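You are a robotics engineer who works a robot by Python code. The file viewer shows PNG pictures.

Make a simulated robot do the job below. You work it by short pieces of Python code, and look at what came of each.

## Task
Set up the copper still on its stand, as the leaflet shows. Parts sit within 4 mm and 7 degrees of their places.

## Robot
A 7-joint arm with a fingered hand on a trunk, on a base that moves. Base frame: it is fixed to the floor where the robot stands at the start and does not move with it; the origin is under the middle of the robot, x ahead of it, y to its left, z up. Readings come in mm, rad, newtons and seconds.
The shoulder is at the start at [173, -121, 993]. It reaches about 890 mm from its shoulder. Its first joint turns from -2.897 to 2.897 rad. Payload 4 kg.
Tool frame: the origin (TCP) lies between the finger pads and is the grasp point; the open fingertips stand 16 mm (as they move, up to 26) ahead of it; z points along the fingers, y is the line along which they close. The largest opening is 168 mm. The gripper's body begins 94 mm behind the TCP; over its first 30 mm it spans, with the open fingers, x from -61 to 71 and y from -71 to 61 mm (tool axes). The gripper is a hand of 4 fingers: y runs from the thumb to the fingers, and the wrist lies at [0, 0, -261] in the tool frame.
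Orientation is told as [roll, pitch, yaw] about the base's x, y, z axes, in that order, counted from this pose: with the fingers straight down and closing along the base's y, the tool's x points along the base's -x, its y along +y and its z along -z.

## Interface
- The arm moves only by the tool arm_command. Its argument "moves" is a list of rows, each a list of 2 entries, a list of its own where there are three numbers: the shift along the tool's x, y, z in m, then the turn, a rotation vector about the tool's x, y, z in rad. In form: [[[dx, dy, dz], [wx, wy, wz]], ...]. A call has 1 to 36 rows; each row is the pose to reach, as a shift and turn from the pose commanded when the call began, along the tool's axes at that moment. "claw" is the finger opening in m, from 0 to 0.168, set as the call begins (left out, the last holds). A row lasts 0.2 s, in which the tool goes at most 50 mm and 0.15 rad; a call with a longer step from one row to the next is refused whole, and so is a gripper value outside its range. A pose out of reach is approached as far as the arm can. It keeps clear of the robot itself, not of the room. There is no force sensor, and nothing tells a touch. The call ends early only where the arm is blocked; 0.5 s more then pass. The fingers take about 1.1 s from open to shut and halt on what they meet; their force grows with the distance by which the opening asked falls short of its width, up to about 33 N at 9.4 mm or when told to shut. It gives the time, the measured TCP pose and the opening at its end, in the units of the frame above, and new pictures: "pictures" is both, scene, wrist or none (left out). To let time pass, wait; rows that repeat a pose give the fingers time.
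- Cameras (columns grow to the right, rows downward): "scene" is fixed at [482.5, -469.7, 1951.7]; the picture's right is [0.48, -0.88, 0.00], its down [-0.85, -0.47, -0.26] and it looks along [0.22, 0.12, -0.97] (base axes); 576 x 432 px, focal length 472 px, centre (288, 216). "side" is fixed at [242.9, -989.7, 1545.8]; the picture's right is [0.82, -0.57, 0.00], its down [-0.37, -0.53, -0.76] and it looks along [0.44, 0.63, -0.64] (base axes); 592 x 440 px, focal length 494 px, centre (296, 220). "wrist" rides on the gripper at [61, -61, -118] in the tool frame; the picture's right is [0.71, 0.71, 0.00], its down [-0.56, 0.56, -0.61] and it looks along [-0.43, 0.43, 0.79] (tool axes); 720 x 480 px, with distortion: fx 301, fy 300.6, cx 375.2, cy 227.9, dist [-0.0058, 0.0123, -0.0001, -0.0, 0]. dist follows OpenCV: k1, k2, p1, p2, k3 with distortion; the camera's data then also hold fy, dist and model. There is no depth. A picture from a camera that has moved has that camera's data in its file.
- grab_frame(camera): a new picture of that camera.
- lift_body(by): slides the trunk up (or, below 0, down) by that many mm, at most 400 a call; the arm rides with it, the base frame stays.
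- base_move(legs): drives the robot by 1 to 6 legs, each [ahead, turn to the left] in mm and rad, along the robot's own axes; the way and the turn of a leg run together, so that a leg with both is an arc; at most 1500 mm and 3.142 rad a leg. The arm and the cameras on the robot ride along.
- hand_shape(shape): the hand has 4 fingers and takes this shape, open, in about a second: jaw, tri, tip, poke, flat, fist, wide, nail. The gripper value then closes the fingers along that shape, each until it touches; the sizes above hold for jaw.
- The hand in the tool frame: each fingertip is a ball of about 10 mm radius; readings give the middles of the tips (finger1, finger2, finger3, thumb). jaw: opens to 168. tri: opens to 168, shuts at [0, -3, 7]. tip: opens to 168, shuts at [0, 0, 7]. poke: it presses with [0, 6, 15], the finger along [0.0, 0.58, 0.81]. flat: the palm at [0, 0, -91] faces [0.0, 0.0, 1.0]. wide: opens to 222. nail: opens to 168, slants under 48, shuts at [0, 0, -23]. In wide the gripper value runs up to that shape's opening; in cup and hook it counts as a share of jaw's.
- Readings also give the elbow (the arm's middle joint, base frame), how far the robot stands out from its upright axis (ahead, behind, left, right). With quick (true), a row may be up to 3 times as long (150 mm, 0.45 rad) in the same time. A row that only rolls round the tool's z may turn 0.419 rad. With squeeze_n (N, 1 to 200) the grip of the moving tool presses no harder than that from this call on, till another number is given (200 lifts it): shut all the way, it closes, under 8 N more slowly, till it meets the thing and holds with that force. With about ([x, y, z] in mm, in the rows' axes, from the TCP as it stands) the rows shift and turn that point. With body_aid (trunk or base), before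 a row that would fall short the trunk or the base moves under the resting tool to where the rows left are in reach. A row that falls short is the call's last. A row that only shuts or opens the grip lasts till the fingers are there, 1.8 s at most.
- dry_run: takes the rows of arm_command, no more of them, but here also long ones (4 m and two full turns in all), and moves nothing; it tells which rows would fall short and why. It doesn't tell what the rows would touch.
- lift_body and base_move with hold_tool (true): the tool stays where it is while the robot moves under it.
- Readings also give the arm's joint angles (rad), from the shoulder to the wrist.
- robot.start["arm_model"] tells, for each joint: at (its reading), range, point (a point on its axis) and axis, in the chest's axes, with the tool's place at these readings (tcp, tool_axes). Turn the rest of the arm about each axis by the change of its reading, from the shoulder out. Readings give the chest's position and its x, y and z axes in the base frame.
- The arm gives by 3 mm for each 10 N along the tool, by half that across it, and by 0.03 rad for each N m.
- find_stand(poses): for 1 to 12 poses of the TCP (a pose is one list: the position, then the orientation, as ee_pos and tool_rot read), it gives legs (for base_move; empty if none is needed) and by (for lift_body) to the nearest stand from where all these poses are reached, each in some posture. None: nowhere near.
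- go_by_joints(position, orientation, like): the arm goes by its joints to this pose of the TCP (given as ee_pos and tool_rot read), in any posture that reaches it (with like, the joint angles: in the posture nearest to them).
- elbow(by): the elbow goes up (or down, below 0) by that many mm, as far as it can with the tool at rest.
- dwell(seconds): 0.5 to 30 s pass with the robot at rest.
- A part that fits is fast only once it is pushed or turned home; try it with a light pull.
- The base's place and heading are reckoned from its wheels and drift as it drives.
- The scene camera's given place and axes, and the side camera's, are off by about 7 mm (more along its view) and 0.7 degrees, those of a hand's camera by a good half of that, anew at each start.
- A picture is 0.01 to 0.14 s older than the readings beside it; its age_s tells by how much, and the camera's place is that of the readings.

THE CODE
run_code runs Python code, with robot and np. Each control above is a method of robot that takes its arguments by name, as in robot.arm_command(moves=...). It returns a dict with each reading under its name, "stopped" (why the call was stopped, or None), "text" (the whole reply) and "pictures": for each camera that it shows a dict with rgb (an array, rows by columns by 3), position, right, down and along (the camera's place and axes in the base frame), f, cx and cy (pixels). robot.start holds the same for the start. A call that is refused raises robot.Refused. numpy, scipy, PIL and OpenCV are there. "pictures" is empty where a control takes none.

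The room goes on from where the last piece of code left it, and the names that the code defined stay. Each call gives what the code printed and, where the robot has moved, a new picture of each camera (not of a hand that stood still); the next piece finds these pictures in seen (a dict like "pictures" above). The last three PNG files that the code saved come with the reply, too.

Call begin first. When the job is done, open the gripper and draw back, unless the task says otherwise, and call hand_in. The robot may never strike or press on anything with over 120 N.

Request:
begin()

```text
The code runs in /workdir/runs/start0.
time: 0.0
ee_pos: [342.9, -237.0, 1119.1]
tool_rot: [-0.001, 0.0, -0.001]
finger_gap: 167.8
shape: jaw
fingertips: [[93.3, -0.4, 7.5], [0.3, 93.6, 7.4], [-92.8, 0.0, 7.2], [-0.6, -92.8, 7.4]]
joint angles: [0.819, -0.225, -0.442, 1.946, -0.002, 1.637, -2.162]
elbow: [106.3, -79.4, 1326.8]
trunk travel left (down, up): [-557.0, 33.0]
robot x, y, heading: [1.3, 2.2, -0.002]
stands out: [447.0, 255.0, 267.0, 340.0]
chest position: [0.1, -1.2, 1072.8]
chest axes: [[1.0, 0.0, 0.0], [0.0, 1.0, 0.0], [0.0, 0.0, 1.0]]
at 0 s; pictures: scene, wrist, side
```

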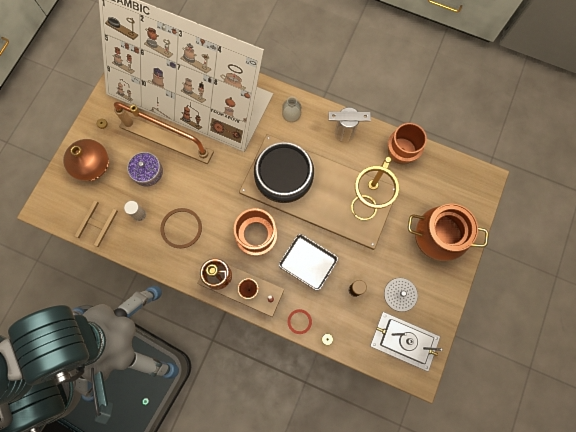

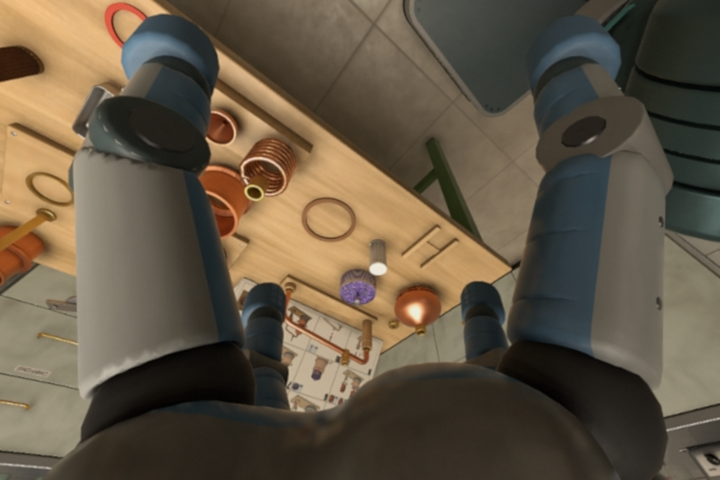

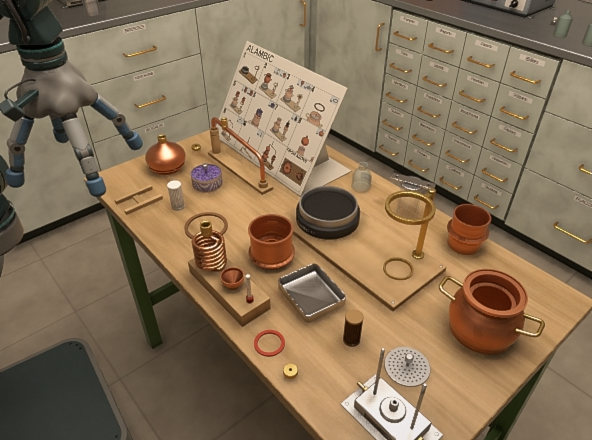

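```python
import numpy as np, cv2
from PIL import Image
s=robot.start
print({k:v for k,v in s.items() if k not in('pictures',)})
for k,p in s['pictures'].items():
    print(k,{a:b for a,b in p.items() if a!='rgb'})
def up(img,f): return cv2.resize(img,None,fx=f,fy=f,interpolation=cv2.INTER_CUBIC)
Image.fromarray(up(s['pictures']['scene']['rgb'],3)).save('a.png')
Image.fromarray(up(s['pictures']['side']['rgb'],3)).save('b.png')
```

```text
{'stopped': None, 'text': 'time: 0.0\nee_pos: [342.9, -237.0, 1119.1]\ntool_rot: [-0.001, 0.0, -0.001]\nfinger_gap: 167.8\nshape: jaw\nfingertips: [[93.3, -0.4, 7.5], [0.3, 93.6, 7.4], [-92.8, 0.0, 7.2], [-0.6, -92.8, 7.4]]\njoint angles: [0.819, -0.225, -0.442, 1.946, -0.002, 1.637, -2.162]\nelbow: [106.3, -79.4, 1326.8]\ntrunk travel left (down, up): [-557.0, 33.0]\nrobot x, y, heading: [1.3, 2.2, -0.002]\nstands out: [447.0, 255.0, 267.0, 340.0]\nchest position: [0.1, -1.2, 1072.8]\nchest axes: [[1.0, 0.0, 0.0], [0.0, 1.0, 0.0], [0.0, 0.0, 1.0]]', 'time': 0.0, 'ee_pos': [342.9, -237.0, 1119.1], 'tool_rot': [-0.001, 0.0, -0.001], 'finger_gap': 167.8, 'shape': 'jaw', 'fingertips': [[93.3, -0.4, 7.5], [0.3, 93.6, 7.4], [-92.8, 0.0, 7.2], [-0.6, -92.8, 7.4]], 'joint angles': [0.819, -0.225, -0.442, 1.946, -0.002, 1.637, -2.162], 'elbow': [106.3, -79.4, 1326.8], 'trunk travel left (down, up)': [-557.0, 33.0], 'robot x, y, heading': [1.3, 2.2, -0.002], 'stands out': [447.0, 255.0, 267.0, 340.0], 'chest position': [0.1, -1.2, 1072.8], 'chest axes': [[1.0, 0.0, 0.0], [0.0, 1.0, 0.0], [0.0, 0.0, 1.0]], 'arm_model': {'at': [0.81891, -0.2248, -0.44192, 1.94552, -0.00209, 1.63799, -2.16281], 'range': [[-2.86234, 2.86234], [-2.35619, 2.35619], [-1.46608, 2.05949], [0.03491, 2.56563], [-1.46608, 1.46608], [-2.00713, 2.00713], [-3.00197, 3.00197]],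 'point': [[60.0, 0.0, -159.7], [173.4, -121.2, -79.7], [173.4, -121.2, 0.1], [107.4, -76.6, 252.5], [280.3, -193.4, 302.6], [342.3, -235.1, 307.6], [342.3, -235.1, 237.6]], 'axis': [[0.0, 0.0, -1.0], [0.0, 0.0, -1.0], [0.5598, 0.8286, 0.0], [0.5598, 0.8286, 0.0], [0.0556, -0.0376, -0.9977], [0.5581, 0.8297, -0.0002], [-0.0001, -0.0001, -1.0]], 'slides': [False, False, False, False, False, False, False], 'tcp': [342.2, -235.2, 46.8], 'tool_axes': [[-1.0, 0.0, 0.0001], [0.0, 1.0, -0.0001], [-0.0001, -0.0001, -1.0]]}}
scene {'position': array([ 482.5, -469.7, 1951.7]), 'right': array([ 0.4833, -0.8754,  0.    ]), 'down': array([-0.8464, -0.4673, -0.2553]), 'along': array([ 0.2235,  0.1234, -0.9669]), 'f': 472.2, 'cx': 288.0, 'cy': 216.0, 'age_s': 0.016}
wrist {'position': array([ 279.8, -296.6, 1238.7]), 'right': array([-7.086e-01,  7.056e-01, -7.000e-04]), 'down': array([0.5563, 0.5593, 0.6147]), 'along': array([ 0.4342,  0.4351, -0.7888]), 'f': 301.0, 'cx': 375.2, 'cy': 227.9, 'fy': 300.6, 'dist': array([-0.0058,  0.0123, -0.0001, -0.    ,  0.    ]), 'model': 'radial', 'age_s': 0.04}
side {'position': array([ 242.9, -989.7, 1545.8]), 'right': array([ 0.8196, -0.5729,  0.    ]), 'down': array([-0.3693, -0.5283, -0.7646]), 'along': array([ 0.438 ,  0.6267, -0.6446]), 'f': 494.3, 'cx': 296.0, 'cy': 220.0, 'age_s': 0.045}
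at 0 s; pictures: a.png, b.png
```

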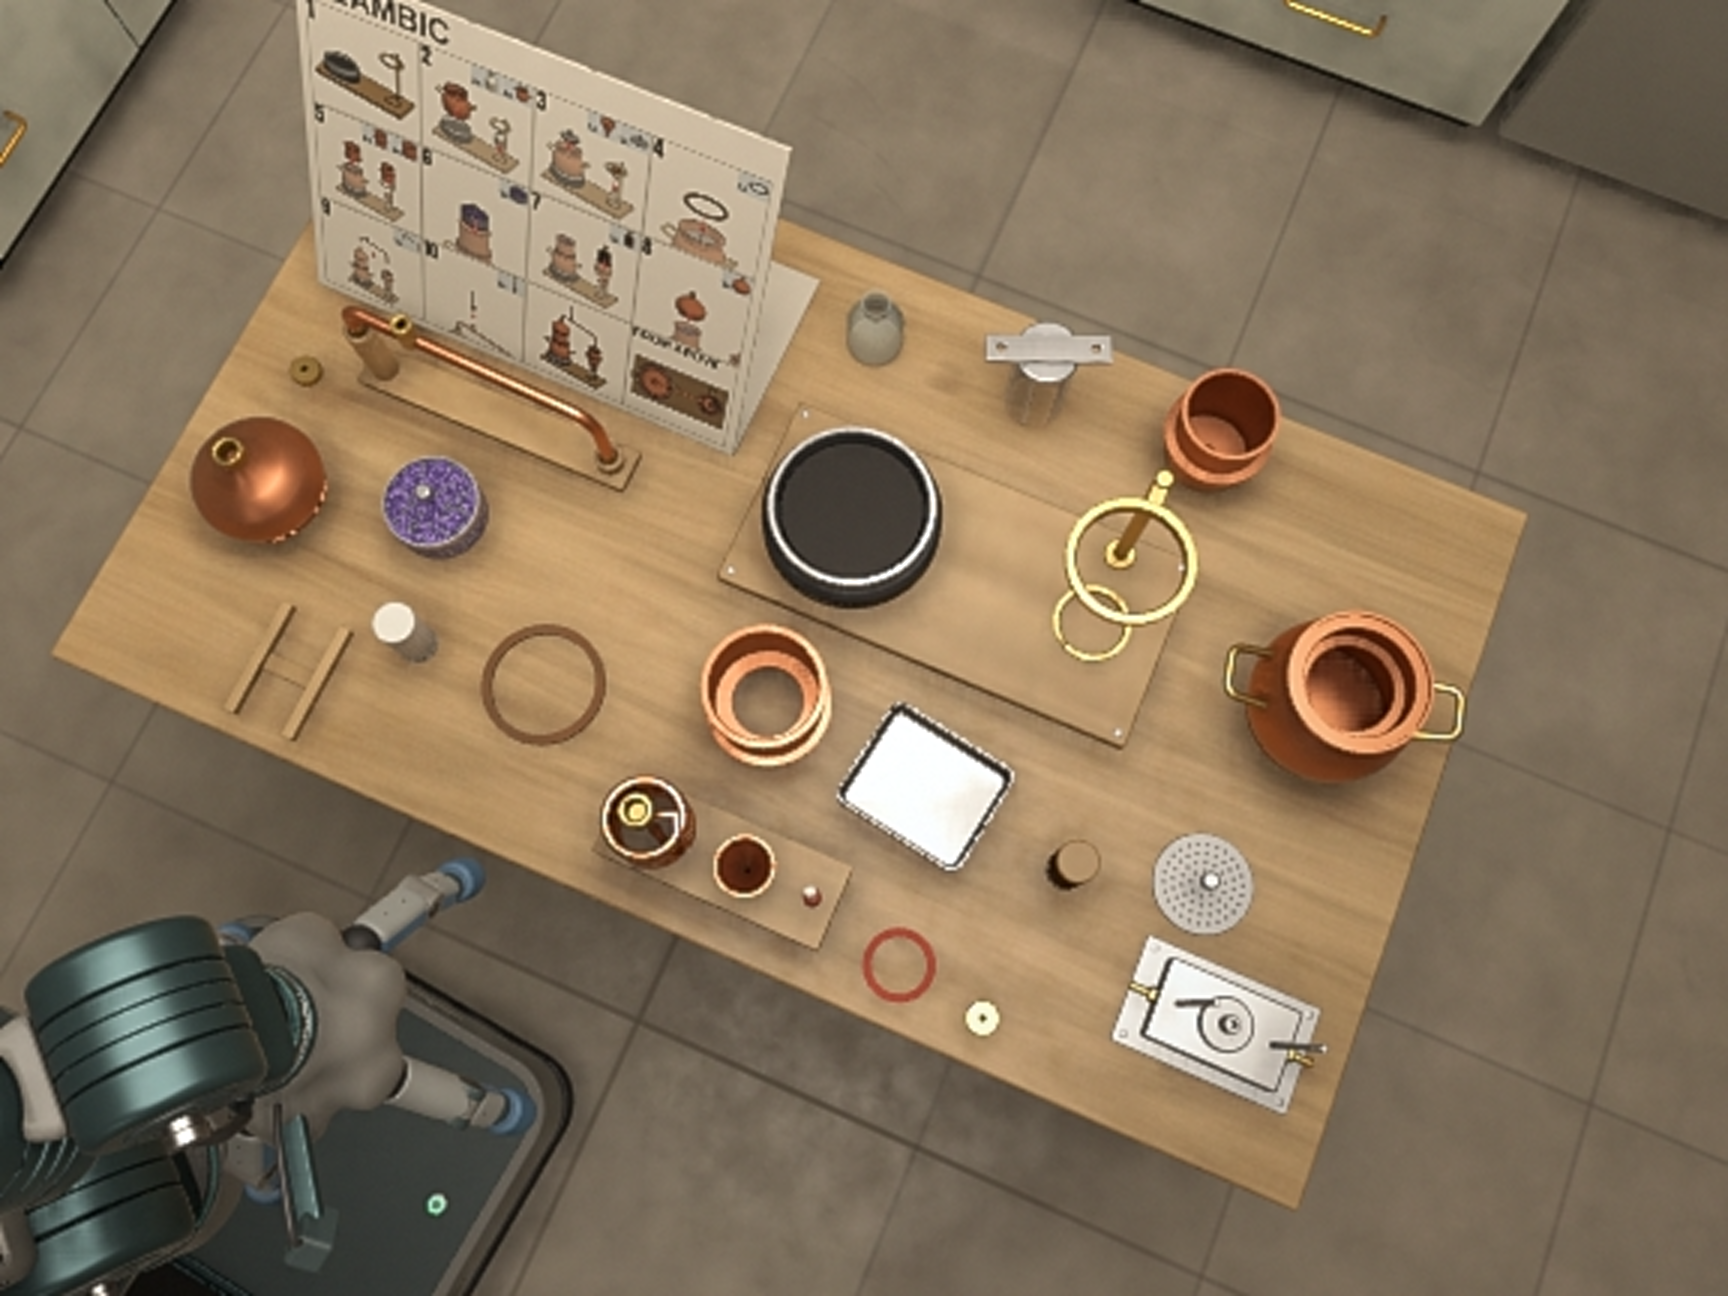

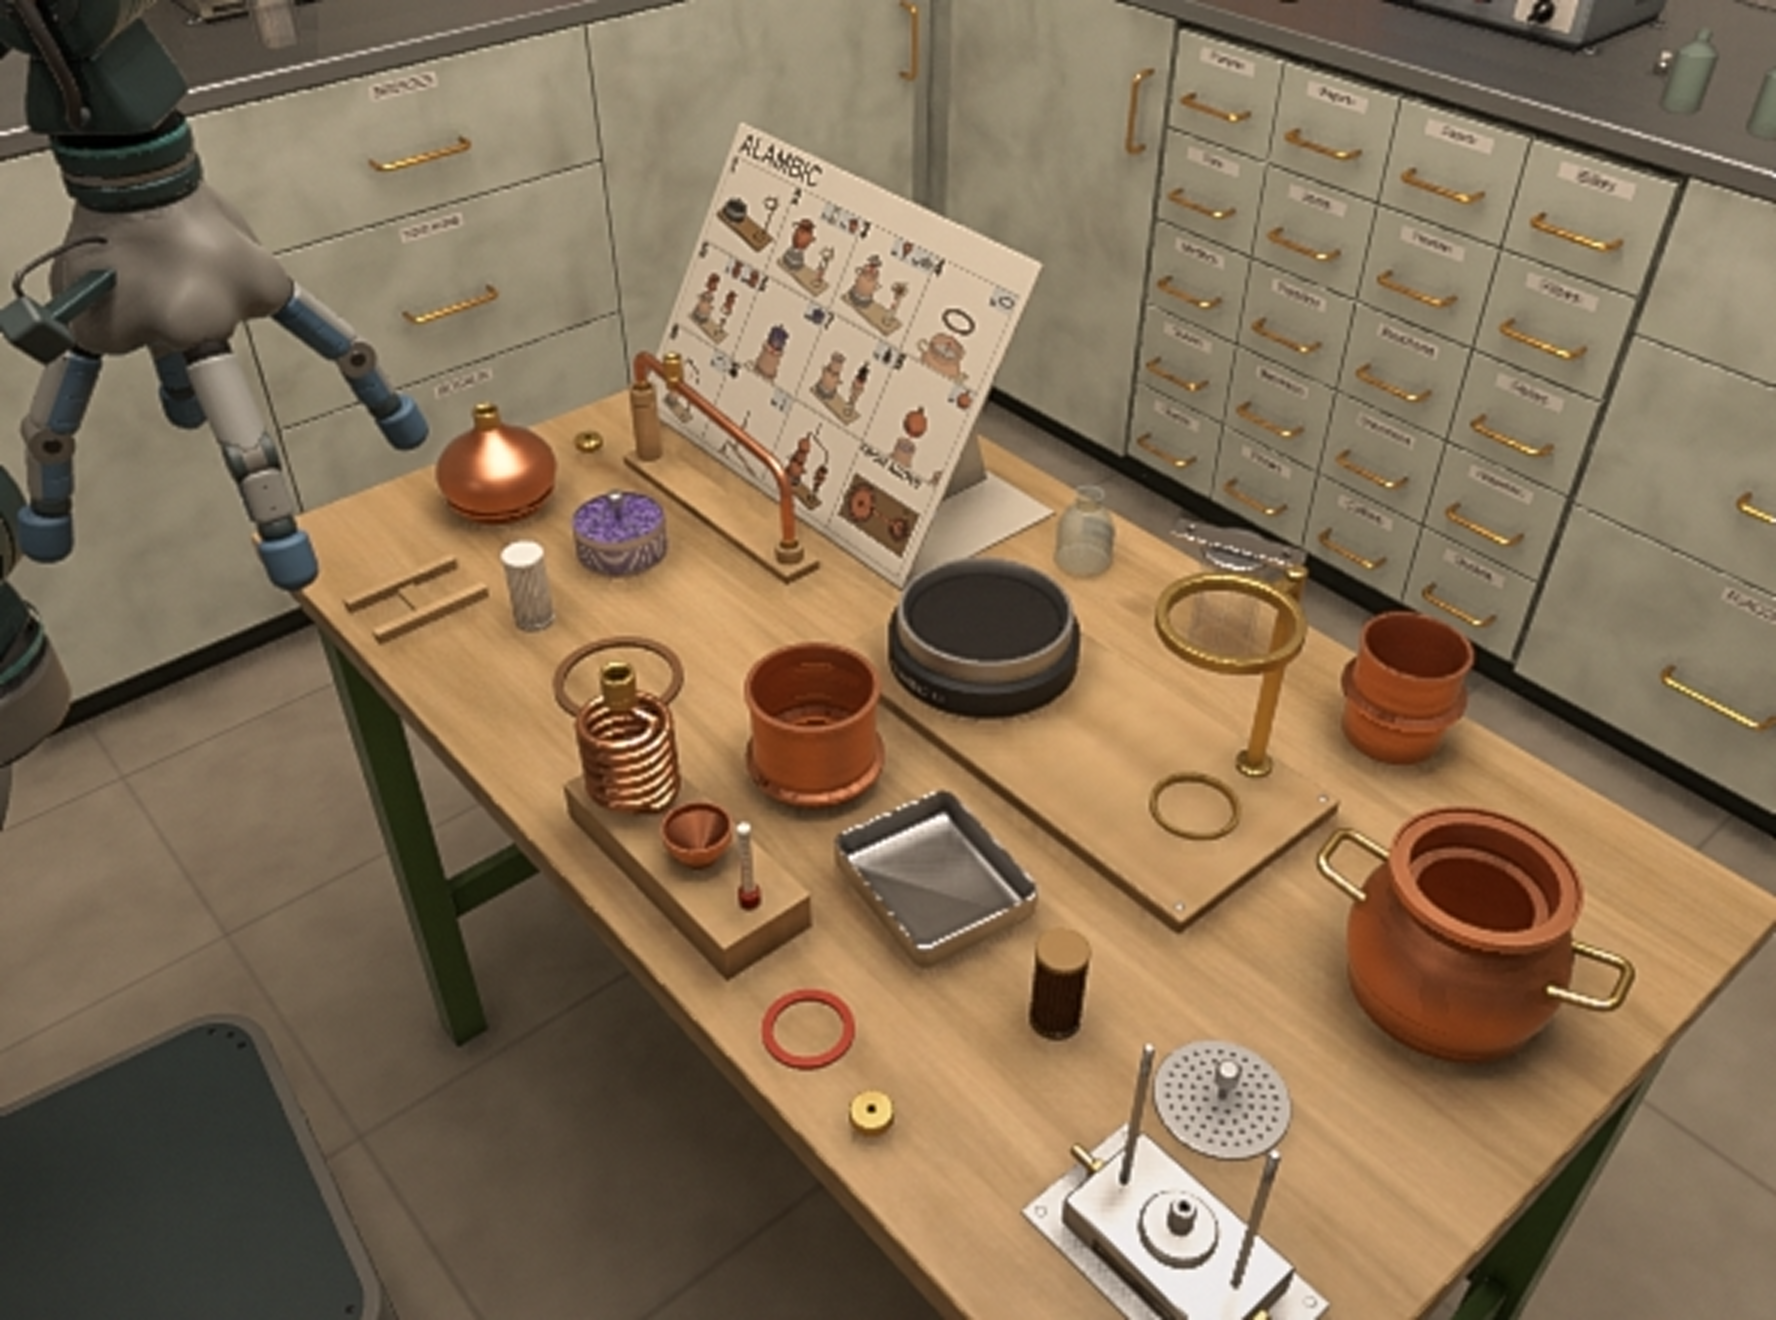

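```python
import numpy as np, cv2, time
from PIL import Image
from scipy.spatial.transform import Rotation as Rot
np.set_printoptions(precision=3,suppress=True,linewidth=160)
def ray(p,u,v):
    x=(u-p['cx'])/p['f']; y=(v-p['cy'])/p.get('fy',p['f'])
    if 'dist' in p:
        K=np.array([[p['f'],0,p['cx']],[0,p['fy'],p['cy']],[0,0,1]])
        x,y=cv2.undistortPoints(np.array([[[u,v]]],float),K,np.array(p['dist']))[0,0]
    d=np.array(p['right'])*x+np.array(p['down'])*y+np.array(p['along'])
    return np.array(p['position'],float),d/np.linalg.norm(d)
def tri(*obs):
    A=np.zeros((3,3));b=np.zeros(3);R=[]
    for p,u,v in obs:
        o,d=ray(p,u,v);M=np.eye(3)-np.outer(d,d);A+=M;b+=M@o;R.append((o,M))
    X=np.linalg.solve(A,b)
    return X,[round(float(np.linalg.norm(M@(X-o))),1) for o,M in R]
def onz(p,u,v,z):
    o,d=ray(p,u,v);return o+d*(z-o[2])/d[2]
def proj(p,X):
    X=np.atleast_2d(np.array(X,float))-np.array(p['position'])
    x=X@p['right'];y=X@p['down'];z=X@p['along'];x=x/z;y=y/z
    if 'dist' in p:
        k1,k2,p1,p2,k3=p['dist'];r2=x*x+y*y;f=1+k1*r2+k2*r2*r2+k3*r2**3
        x,y=x*f+2*p1*x*y+p2*(r2+2*x*x),y*f+p1*(r2+2*y*y)+2*p2*x*y
    return np.stack([x*p['f']+p['cx'],y*p.get('fy',p['f'])+p['cy']],1)
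S0=robot.start['pictures']['scene'];D0=robot.start['pictures']['side'];W0=robot.start['pictures']['wrist']
def t3(a,b): return tri((S0,(a[0]+.5)/3-.5,(a[1]+.5)/3-.5),(D0,(b[0]+.5)/3-.5,(b[1]+.5)/3-.5))
pts={'tableNL':((53,655),(270,527)),'tableFR':((1526,516),(1785,912)),
'leafTR':((790,147),(1041,265)),'leafBR':((735,452),(903,587)),'leafBL':((320,282),(655,400)),
'boardNR':((1124,744),(1181,921)),'screwNR':((1118,732),(1179,906)),'screwFR':((1181,567),(1323,798)),
'heater':((852,505),(985,612)),'ring':((1131,561),(1230,620)),'smallring':((1091,623),(1194,804)),
'pot':((1360,683),(1487,877)),'sieveknob':((1211,881),(1228,1070)),'redring':((899,964),(808,1028)),'nut':((982,1018),(871,1109)),
'gasket':((544,684),(618,680)),'column':((764,685),(812,683)),'coil':((635,810),(618,670)),'funnel':((744,865),(697,828)),'thermo':((810,892),(744,828)),
'dome':((227,451),(485,410)),'basket':((423,491),(616,496)),'bottle':((876,303),(1090,493)),'cooler':((1230,414),(1416,648)),'pipeT':((401,323),(673,358)),'pipeEnd':((611,460),(789,548))}
for k,(a,b) in pts.items(): print(k,*t3(a,b))
```

```text
tableNL [418.725 314.272 728.035] [8.9, 8.9]
tableFR [1173.939 -785.294  718.096] [0.1, 0.1]
leafTR [1023.687 -101.968  994.119] [2.9, 2.9]
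leafBR [ 871.435 -115.514  726.69 ] [1.7, 1.7]
leafBL [839.102 319.77  723.417] [7.1, 7.1]
boardNR [ 796.731 -553.419  739.31 ] [0.1, 0.1]
screwNR [ 803.146 -544.033  741.892] [0.0, 0.0]
screwFR [ 967.174 -527.26   740.126] [0.9, 0.9]
heater [ 858.736 -248.168  788.976] [0.9, 0.9]
ring [ 878.062 -482.191  924.565] [0.7, 0.7]
smallring [ 878.953 -479.409  745.403] [0.1, 0.1]
pot [ 908.429 -691.775  840.49 ] [1.2, 1.2]
sieveknob [ 723.126 -667.577  759.575] [1.0, 1.0]
redring [ 538.971 -471.702  726.866] [0.4, 0.4]
nut [ 533.569 -552.905  739.638] [0.8, 0.8]
gasket [599.913 -77.669 722.087] [0.2, 0.2]
column [ 678.08  -266.325  814.156] [0.2, 0.2]
coil [ 535.91  -241.213  878.807] [0.9, 0.9]
funnel [ 544.401 -322.759  786.13 ] [0.3, 0.3]
thermo [ 548.909 -384.885  837.076] [0.8, 0.8]
dome [633.316 238.619 820.268] [0.0, 0.0]
basket [690.67   89.308 782.494] [0.0, 0.0]
bottle [1034.58  -175.249  799.209] [0.9, 0.9]
cooler [1082.717 -499.732  814.864] [0.4, 0.4]
pipeT [792.764 149.924 865.296] [0.8, 0.8]
pipeEnd [804.988 -25.934 744.686] [0.8, 0.8]
at 0 s; pictures: none, as the robot has not moved
```

```python
R0=np.diag([-1.,1,-1])
def rpy2R(r): return Rot.from_euler('xyz',r).as_matrix()@R0
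def R2rpy(R): return Rot.from_matrix(R@R0).as_euler('xyz')
def Rz(a): return Rot.from_rotvec([0,0,a]).as_matrix()
def Rv(v): return Rot.from_rotvec(v).as_matrix()
def down(yaw): return Rz(yaw)@R0
last=dict(robot.start)
def upd(r):
    global last
    if 'ee_pos' in r: last=r
    return r
def cur(): return np.array(last['ee_pos'],float),rpy2R(last['tool_rot'])
def brief(r=None):
    r=r or last
    print('t',r['time'],'pos',r['ee_pos'],'rot',r['tool_rot'],'gap',r['finger_gap'],'q',r['joint angles'],'base',r['robot x, y, heading'],'chestz',r['chest position'][2],'stop',r['stopped'])
def mkrows(way,step=45,rstep=0.13,frm=None):
    p0,Ra=frm or cur(); pp,Rp=p0,Ra; rows=[]
    for w in way:
        p,R=w[0],w[1]; st=w[2] if len(w)>2 else step
        p=np.array(p,float); R=Rp if R is None else R
        rv=Rot.from_matrix(Rp.T@R).as_rotvec()
        n=max(1,int(np.ceil(np.linalg.norm(p-pp)/st)),int(np.ceil(np.linalg.norm(rv)/rstep)))
        for i in range(1,n+1):
            pi=pp+(p-pp)*i/n; Ri=Rp@Rv(rv*i/n)
            rows.append([(Ra.T@(pi-p0)/1000).tolist(),Rot.from_matrix(Ra.T@Ri).as_rotvec().tolist()])
        pp,Rp=p,R
    return rows
for nm,(u,v) in {'NL':(53,655),'NR':(1297,1207),'FR':(1526,516)}.items(): print(nm,onz(S0,u/3,v/3,725))
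for z in (150,200,250,300): print(z,onz(S0,572/3,1100/3,z),onz(S0,410/3,980/3,z),onz(S0,450/3,1290/3,z))
for ps in ([[859,-248,800,0,0,0],[878,-482,930,0,0,0],[859,-248,1150,0,0,0]],[[1035,-175,780,0,0,0]],[[1083,-500,780,0,0,0]],[[908,-691,830,0,0,0]]):
    print(robot.find_stand(poses=ps)['text'])
```

```text
NL [409.809 318.723 725.   ]
NR [ 525.278 -847.227  725.   ]
FR [1169.556 -784.657  725.   ]
150 [ 231.267 -203.764  150.   ] [254.805  46.971 150.   ] [ -18.984 -191.015  150.   ]
200 [ 238.239 -211.144  200.   ] [261.124  32.633 200.   ] [  -5.067 -198.749  200.   ]
250 [ 245.211 -218.525  250.   ] [267.443  18.294 250.   ] [   8.85  -206.483  250.   ]
300 [ 252.184 -225.905  300.   ] [273.762   3.956 300.   ] [  22.767 -214.217  300.   ]
legs: [[0.0, -0.38], [403.9, 0.0], [0.0, 0.904]]
by: 0.0
legs: [[0.0, -0.38], [403.9, 0.0], [0.0, 0.904]]
by: 0.0
legs: [[0.0, -0.951], [645.2, 0.0], [0.0, 1.475]]
by: 0.0
legs: [[0.0, -0.895], [480.2, 0.0], [0.0, 1.157]]
by: 0.0
at 0 s; pictures: scene, wrist, side
```

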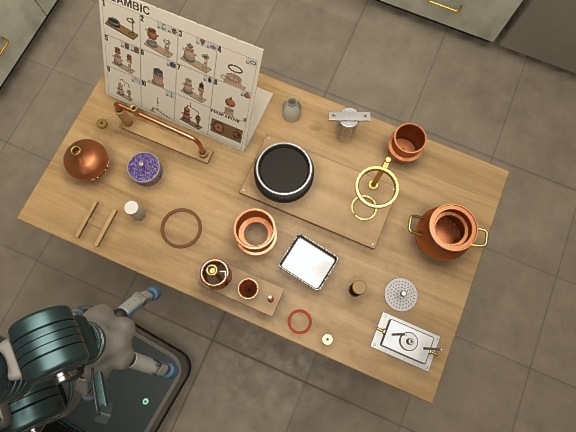

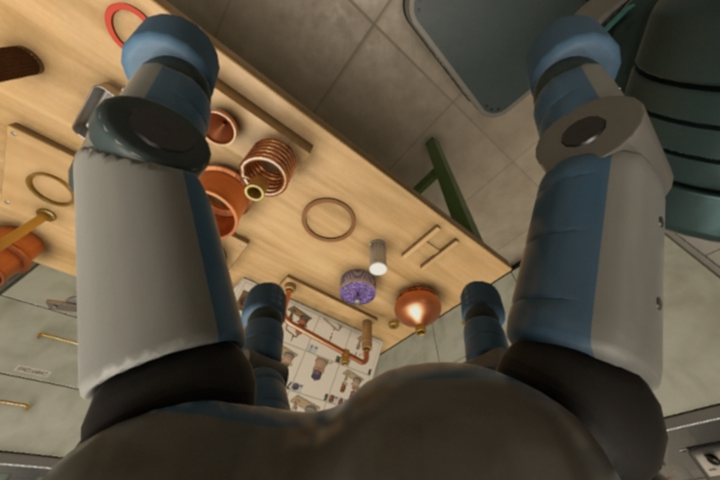

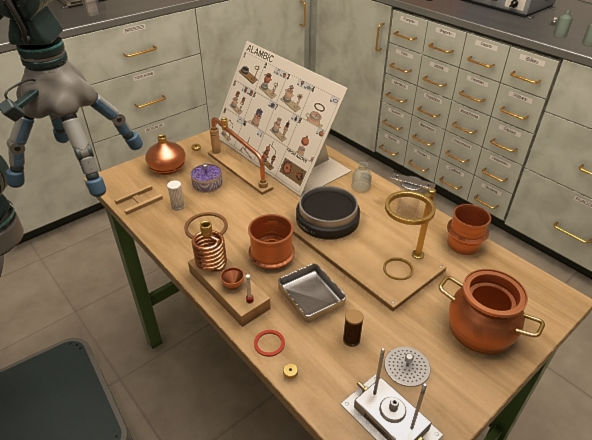

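```python
AM=robot.start['arm_model']
QAT=np.array(AM['at']);QR=np.array(AM['range']);JP=np.array(AM['point']);JA=np.array(AM['axis']);JA=JA/np.linalg.norm(JA,axis=1)[:,None]
TA=np.array(AM['tool_axes']).T; TC=np.array(AM['tcp'])
def fk_c(q,pts=False):
    R=np.eye(3);t=np.zeros(3);P=[];A=[]
    for i in range(7):
        P.append(R@JP[i]+t);A.append(R@JA[i])
        Ri=Rv(JA[i]*(q[i]-QAT[i])); t=R@(JP[i]-Ri@JP[i])+t; R=R@Ri
    if pts: return R@TC+t,R@TA,np.array(P),np.array(A)
    return R@TC+t,R@TA
def chest(r=None):
    r=r or last
    return np.array(r['chest position'],float),np.array(r['chest axes'],float).T
p,R=fk_c(np.array(last['joint angles']));print(p+chest()[0])
print(fk_c(np.zeros(7),True))
def go(way,claw=None,step=45,rstep=0.13,pics=None,quiet=False,**kw):
    if isinstance(way,tuple): way=[way]
    rows=mkrows(way,step,rstep)
    assert len(rows)<=36,len(rows)
    a=dict(moves=rows,**kw)
    if claw is not None: a['claw']=claw/1000
    if pics: a['pictures']=pics
    r=upd(robot.arm_command(**a))
    if not quiet or r['stopped']: brief(r)
    return r
p,R=cur()
r=go((p,down(-np.pi*0.75+0.0)@np.eye(3)),pics='both') if False else None
print(robot.dry_run(moves=mkrows([(p,down(2.0))]))['text'])
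print(robot.dry_run(moves=mkrows([(p,down(-2.0))]))['text'])
```

```text
[ 342.428 -236.483 1119.48 ]
(array([226.059,   0.154, 809.553]), array([[ 0., -1.,  0.],
       [ 1.,  0.,  0.],
       [-0.,  0.,  1.]]), array([[  60.   ,    0.   , -159.7  ],
       [ 225.979,    0.046,  -79.7  ],
       [ 225.979,    0.046,    0.1  ],
       [ 261.92 ,    0.053,  262.32 ],
       [ 225.944,    0.064,  473.867],
       [ 225.972,    0.062,  548.753],
       [ 225.972,    0.072,  618.753]]), array([[ 0.,  0., -1.],
       [ 0.,  0., -1.],
       [ 0.,  1.,  0.],
       [ 0.,  1.,  0.],
       [ 1., -0., -0.],
       [ 0.,  1.,  0.],
       [ 0.,  0.,  1.]]))
would fall short: row 12, 13, 14, 15, 16 (row 12: joint 7 at its end (1 is at the shoulder); short by 1.0 mm and 0.087 rad; another posture of the arm reaches the last pose; with body_aid the robot looks for a place from which the rows are in reach)
fingertips at the last pose, as now bent (base frame): [[381.0, -320.0, 1113.0], [258.0, -274.0, 1113.0], [303.0, -151.0, 1113.0], [427.0, -196.0, 1113.0]]
every row is in reach
fingertips at the last pose, as now bent (base frame): [[381.0, -151.0, 1113.0], [427.0, -274.0, 1113.0], [304.0, -320.0, 1113.0], [258.0, -197.0, 1113.0]]
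at 0 s; pictures: scene, wrist, side
```

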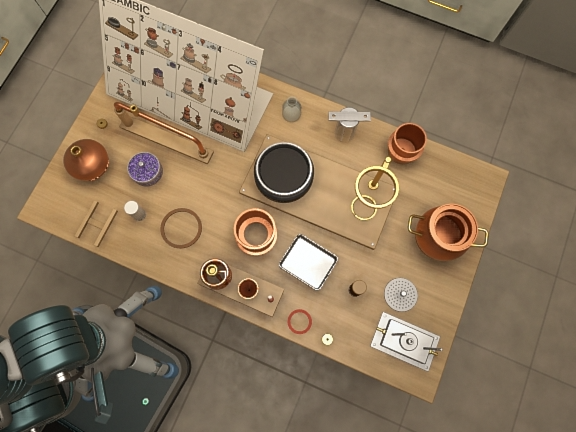

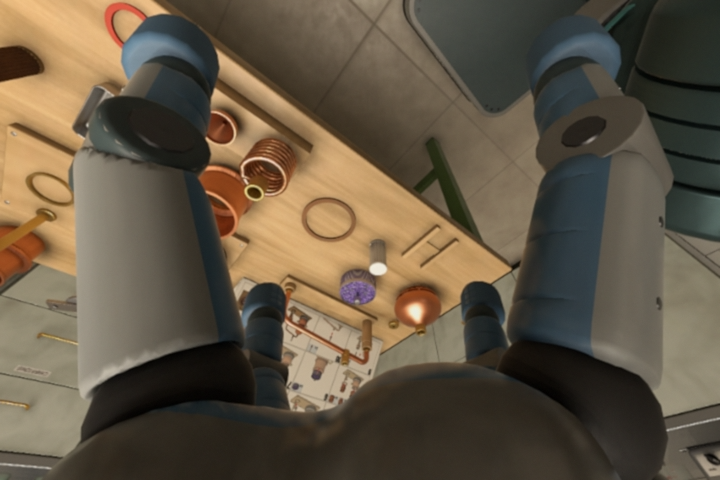

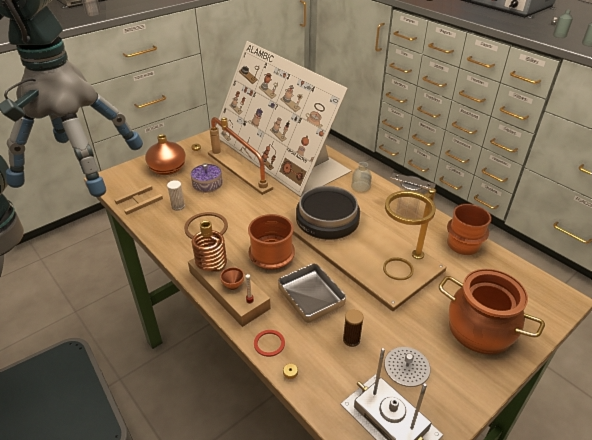

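```python
p,R=cur()
r=go([(p,down(-2.2)),(p,down(-4.3))],rstep=0.3,pics='both')
```

```text
t 3.6 pos [343.1, -236.9, 1118.9] rot [0.0, 0.001, 1.98] gap 167.8 q [0.166, 0.894, -0.309, 1.843, -0.016, 1.607, 1.689] base [1.3, 2.2, -0.002] chestz 1072.9 stop None
at 4 s; pictures: scene, wrist, side
```

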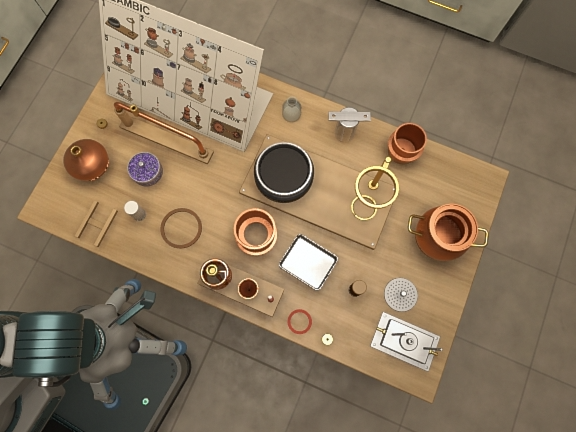

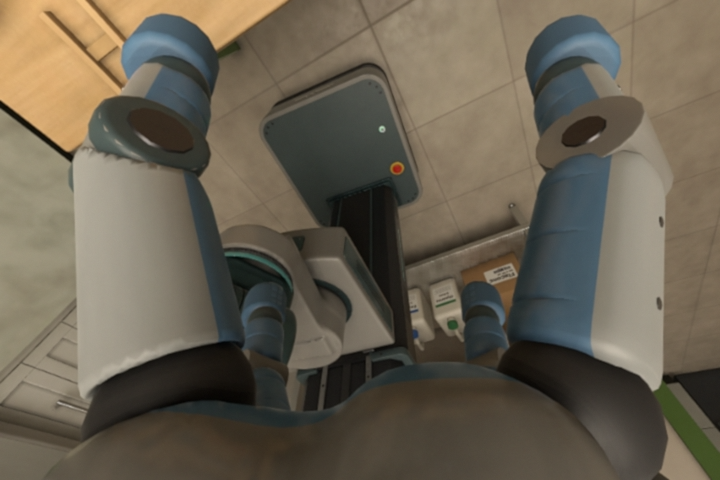

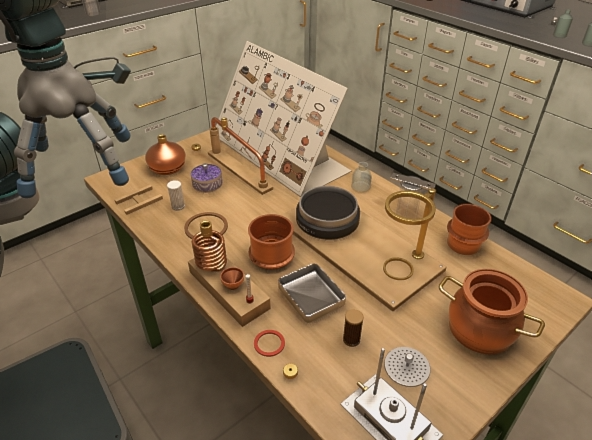

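```python
Wa=seen['wrist']
r=go([((330,-400,950),down(-4.5))],rstep=0.13,pics='both')
Wb=r['pictures']['wrist']
def save(img,name,f=1,rot=False):
    im=up(img,f) if f!=1 else img
    if rot: im=im[::-1,::-1]
    Image.fromarray(np.ascontiguousarray(im)).save(name)
save(Wa['rgb'],'a.png',2);save(Wb['rgb'],'b.png',2)
```

```text
t 5.3 pos [330.1, -397.0, 951.8] rot [-0.001, -0.004, 1.792] gap 167.8 q [0.375, 0.869, 0.215, 1.876, -0.007, 1.058, 1.681] base [1.3, 2.2, -0.002] chestz 1073.0 stop None
at 5 s; pictures: scene, wrist, side, a.png, b.png
```

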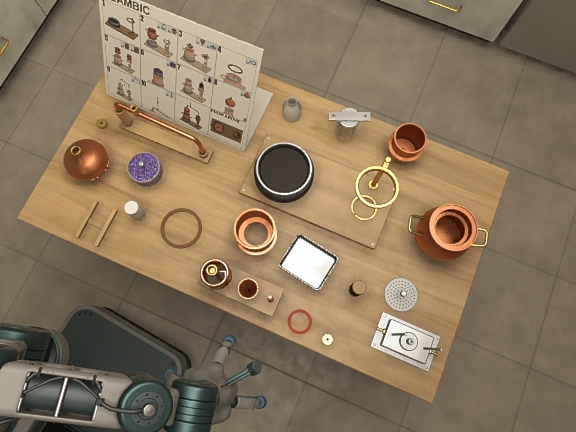

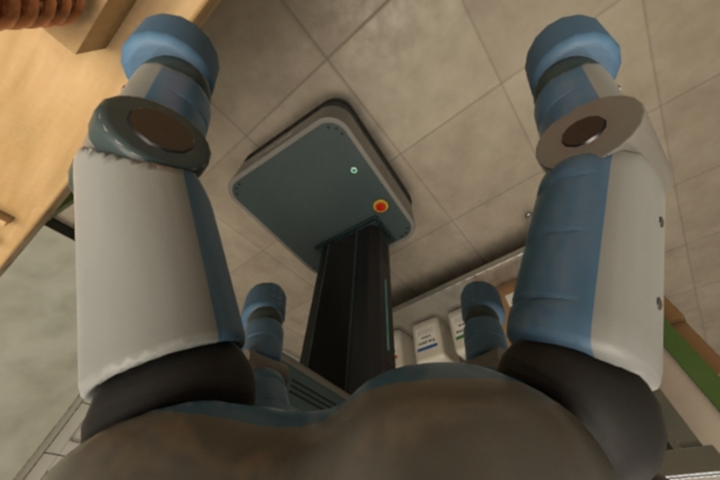

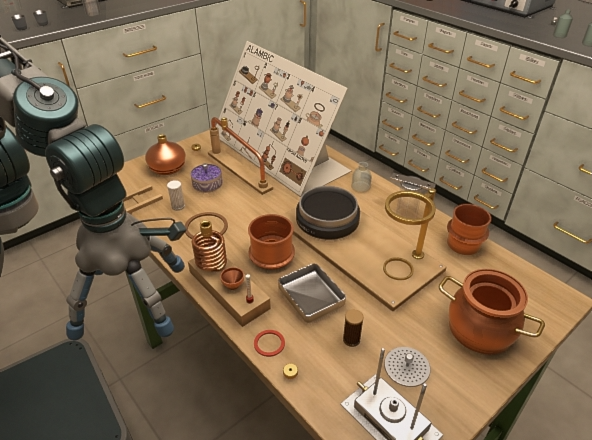

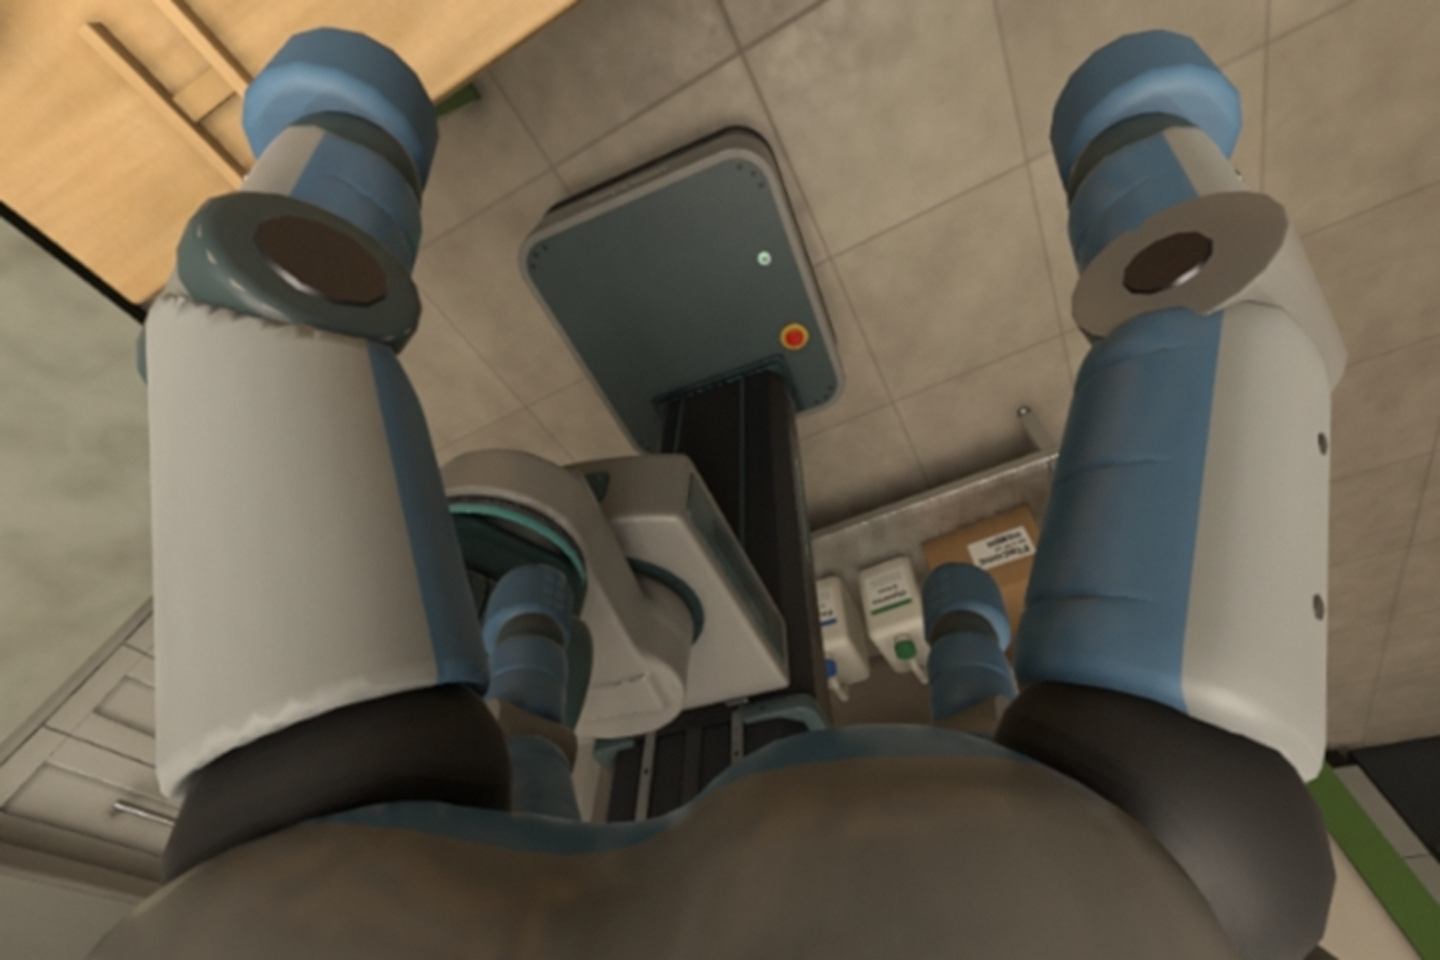

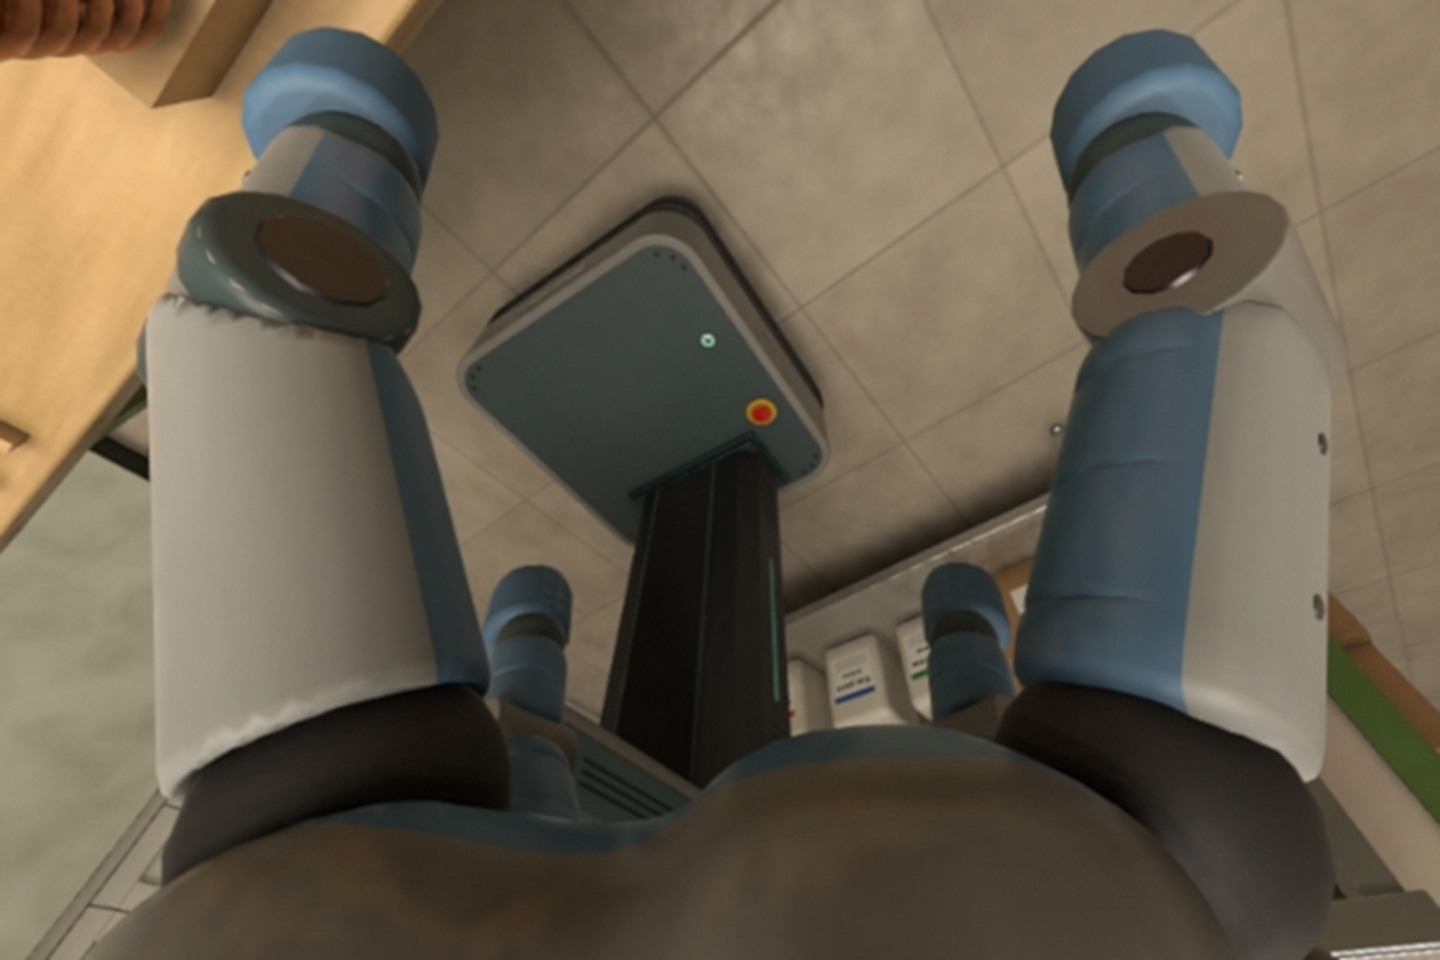

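```python
print('green',tri((Wa,764/2,258/2),(Wb,708/2,340/2)))
print('red',tri((Wa,794/2,336/2),(Wb,761/2,411/2)))
print('colcorner',tri((Wa,775/2,368/2),(Wb,750/2,445/2)))
for z in (880,890,900,913):
    print(z,onz(Wa,678/2,517/2,z),onz(Wa,788/2,684/2,z))
for z in (780,800,820,840):
    print(z,onz(Wa,687/2,456/2,z),onz(Wb,566/2,708/2,z),onz(Wb,698/2,790/2,z))
for z in (900,920,940): print('link',z,onz(Wa,500/2,450/2,z))
print(proj(Wa,[[60,0,913],[224,-27,993],[224,-27,913]])*2)
```

```text
green (array([  77.013, -155.037,  231.672]), [0.2, 0.2])
red (array([ -78.896, -154.586,  230.564]), [0.7, 0.7])
colcorner (array([-133.388,  -97.835,  223.412]), [0.3, 0.3])
880 [123.102 -84.399 880.   ] [-144.681  -86.109  880.   ]
890 [131.401 -89.462 890.   ] [-128.938  -91.124  890.   ]
900 [139.699 -94.524 900.   ] [-113.195  -96.139  900.   ]
913 [ 150.487 -101.106  913.   ] [ -92.729 -102.658  913.   ]
780 [110.5   -77.491 780.   ] [ 55.195 -22.341 780.   ] [-145.545  -26.881  780.   ]
800 [124.035 -85.714 800.   ] [ 79.251 -51.508 800.   ] [-107.597  -55.733  800.   ]
820 [137.57  -93.938 820.   ] [103.307 -80.675 820.   ] [-69.65  -84.586 820.   ]
840 [ 151.105 -102.161  840.   ] [ 127.362 -109.841  840.   ] [ -31.702 -113.438  840.   ]
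link 900 [245.536  -5.576 900.   ]
link 920 [255.902 -20.938 920.   ]
link 940 [266.268 -36.3   940.   ]
[[618.696 617.874]
 [500.816 559.868]
 [537.81  474.824]]
at 5 s; pictures: none, as the robot has not moved
```

```python
print(onz(Wa,1023/2,411/2,0))
r=go([((340,-300,1130),down(-3.0)),((420,-50,1180),down(-0.8))],rstep=0.15*0.95)
r=upd(robot.lift_body(by=30));brief()
TU=np.array([np.cos(.0987),np.sin(.0987)]);TV=np.array([-TU[1],TU[0]]);TO=np.array([410,319.])
def tuv(u,v): return TO+u*TU+v*TV
def touv(p): d=np.array(p)[:2]-TO; return np.array([d@TU,d@TV])
def wrap(a): return (a+np.pi)%(2*np.pi)-np.pi
def drive_to(xy,h,back=False):
    x,y,t=last['robot x, y, heading']; d=np.array(xy)-[x,y]; a=np.arctan2(d[1],d[0]); L=np.linalg.norm(d)
    if back: a=wrap(a+np.pi);L=-L
    legs=[[0,float(wrap(a-t))],[float(L),0],[0,float(wrap(h-a))]]
    legs=[l for l in legs if abs(l[0])>1 or abs(l[1])>0.003]
    print(legs)
    r=upd(robot.base_move(legs=legs));brief();return r
r=drive_to(tuv(-180,-470),0.0987)
print(r['text'])
```

```text
[-594.938 -588.76     0.   ]
t 11.2 pos [420.1, -50.4, 1177.1] rot [-0.008, 0.003, -0.806] gap 167.8 q [0.145, -0.014, -0.391, 1.698, -0.016, 1.84, -0.883] base [1.3, 2.2, -0.002] chestz 1072.9 stop None
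t 12.1 pos [420.9, -50.7, 1207.4] rot [-0.006, 0.001, -0.808] gap 167.8 q [0.136, 0.005, -0.389, 1.691, -0.01, 1.843, -0.895] base [1.3, 2.2, -0.002] chestz 1100.4 stop None
[[0, -0.5466824853269951], [323.35412573548064, 0], [0, 0.6473824853269949]]
t 17.7 pos [700.1, -180.0, 1206.9] rot [-0.005, -0.001, -0.701] gap 167.8 q [0.138, 0.005, -0.391, 1.691, -0.01, 1.845, -0.895] base [273.0, -173.6, 0.108] chestz 1100.6 stop None
time: 17.7
ee_pos: [700.1, -180.0, 1206.9]
tool_rot: [-0.005, -0.001, -0.701]
finger_gap: 167.8
shape: jaw
fingertips: [[93.3, -0.4, 7.5], [0.3, 93.6, 7.4], [-92.8, 0.0, 7.2], [-0.6, -92.8, 7.4]]
joint angles: [0.138, 0.005, -0.391, 1.691, -0.01, 1.845, -0.895]
elbow: [435.6, -169.8, 1357.0]
trunk travel left (down, up): [-585.0, 5.0]
robot x, y, heading: [273.0, -173.6, 0.108]
stands out: [503.0, 260.0, 267.0, 267.0]
chest position: [275.5, -173.0, 1100.6]
chest axes: [[0.9944, 0.1057, 0.0], [-0.1057, 0.9944, -0.0001], [0.0, 0.0001, 1.0]]
at 18 s; pictures: scene, wrist, side
```

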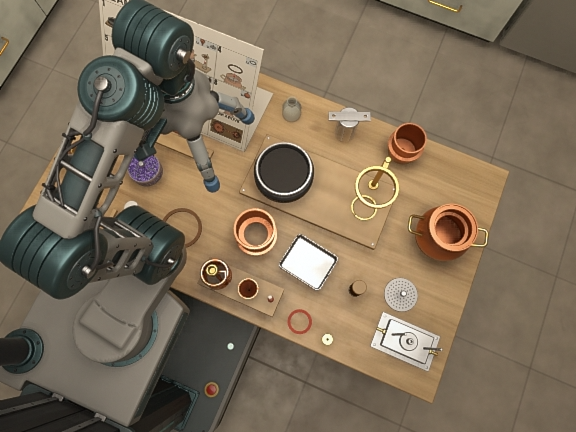

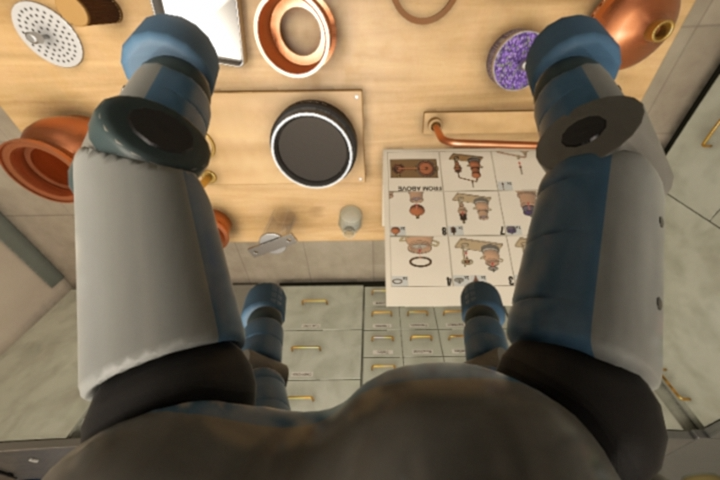

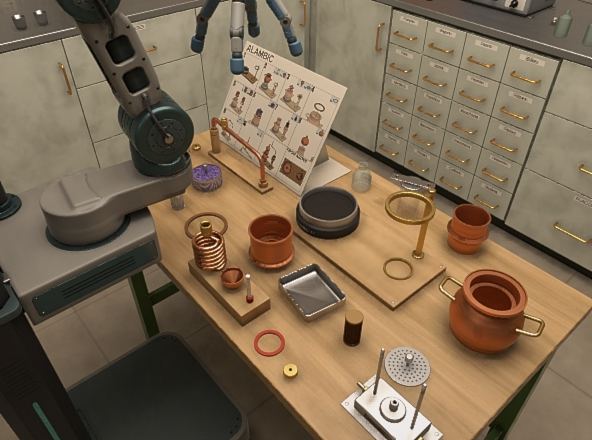

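```python
def camtool(W,r):
    p=np.array(r['ee_pos']);R=rpy2R(r['tool_rot']);C=np.array([W['right'],W['down'],W['along']]).T
    return R.T@(W['position']-p),R.T@C
print(camtool(W0,robot.start));print(camtool(seen['wrist'],last))
CP,CR=camtool(seen['wrist'],last)
U_,_,V_=np.linalg.svd(CR);CR=U_@V_
def campose(cpos,look,rightv):
    a=np.array(look,float);a/=np.linalg.norm(a);r_=np.array(rightv,float);r_-=a*(a@r_);r_/=np.linalg.norm(r_);d=np.cross(a,r_)
    R=np.array([r_,d,a]).T@CR.T
    return np.array(cpos)-R@CP,R
W1=seen['wrist']
print(tri((W1,385,150),(S0,735/3,452/3),(D0,903/3,587/3)),tri((W1,387,306),(S0,790/3,147/3),(D0,1041/3,265/3)))
LBR=np.array([871,-115,725.]);LBL=np.array([835,315,725.]);LTR=np.array([1023,-102,994.])
Lx=(LBR-LBL)/np.linalg.norm(LBR-LBL);Ly=LTR-LBR;Ly-=Lx*(Lx@Ly);Ly/=np.linalg.norm(Ly);Ln=np.cross(Lx,Ly);print(Lx,Ly,Ln)
def rect(W,o,ex,ey,w,h,s=3):
    xs,ys=np.meshgrid(np.arange(int(w*s))/s,np.arange(int(h*s))/s)
    X=o+xs.reshape(-1,1)*ex+ys.reshape(-1,1)*ey
    uv=proj(W,X).astype(np.float32).reshape(xs.shape+(2,))
    return cv2.remap(W['rgb'],uv[...,0],uv[...,1],cv2.INTER_CUBIC)
def leafview(x,y,d):
    c=LBL+Lx*x+Ly*y
    return campose(c+Ln*d,-Ln,-Lx)
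P,R=leafview(320,200,290);print(P,R2rpy(R))
print(robot.dry_run(moves=mkrows([(P,R)]))['text'])
```

```text
(array([  63.04 ,  -59.783, -119.54 ]), array([[ 0.709, -0.556, -0.434],
       [ 0.705,  0.559,  0.436],
       [-0.   , -0.615,  0.788]]))
(array([  62.085,  -61.47 , -118.756]), array([[ 0.706, -0.559, -0.434],
       [ 0.708,  0.557,  0.434],
       [-0.001, -0.614,  0.789]]))
(array([ 858.435, -137.448,  750.616]), [11.0, 13.5, 5.6]) (array([1008.077, -124.411, 1014.26 ]), [11.3, 12.1, 9.7])
[ 0.083 -0.997  0.   ] [0.492 0.041 0.87 ] [-0.867 -0.073  0.493]
[834.494  -6.542 965.918] [ 0.285 -0.276 -0.74 ]
every row is in reach
fingertips at the last pose, as now bent (base frame): [[771.0, 55.0, 935.0], [892.0, 65.0, 985.0], [903.0, -66.0, 985.0], [782.0, -76.0, 935.0]]
at 18 s; pictures: scene, wrist, side
```

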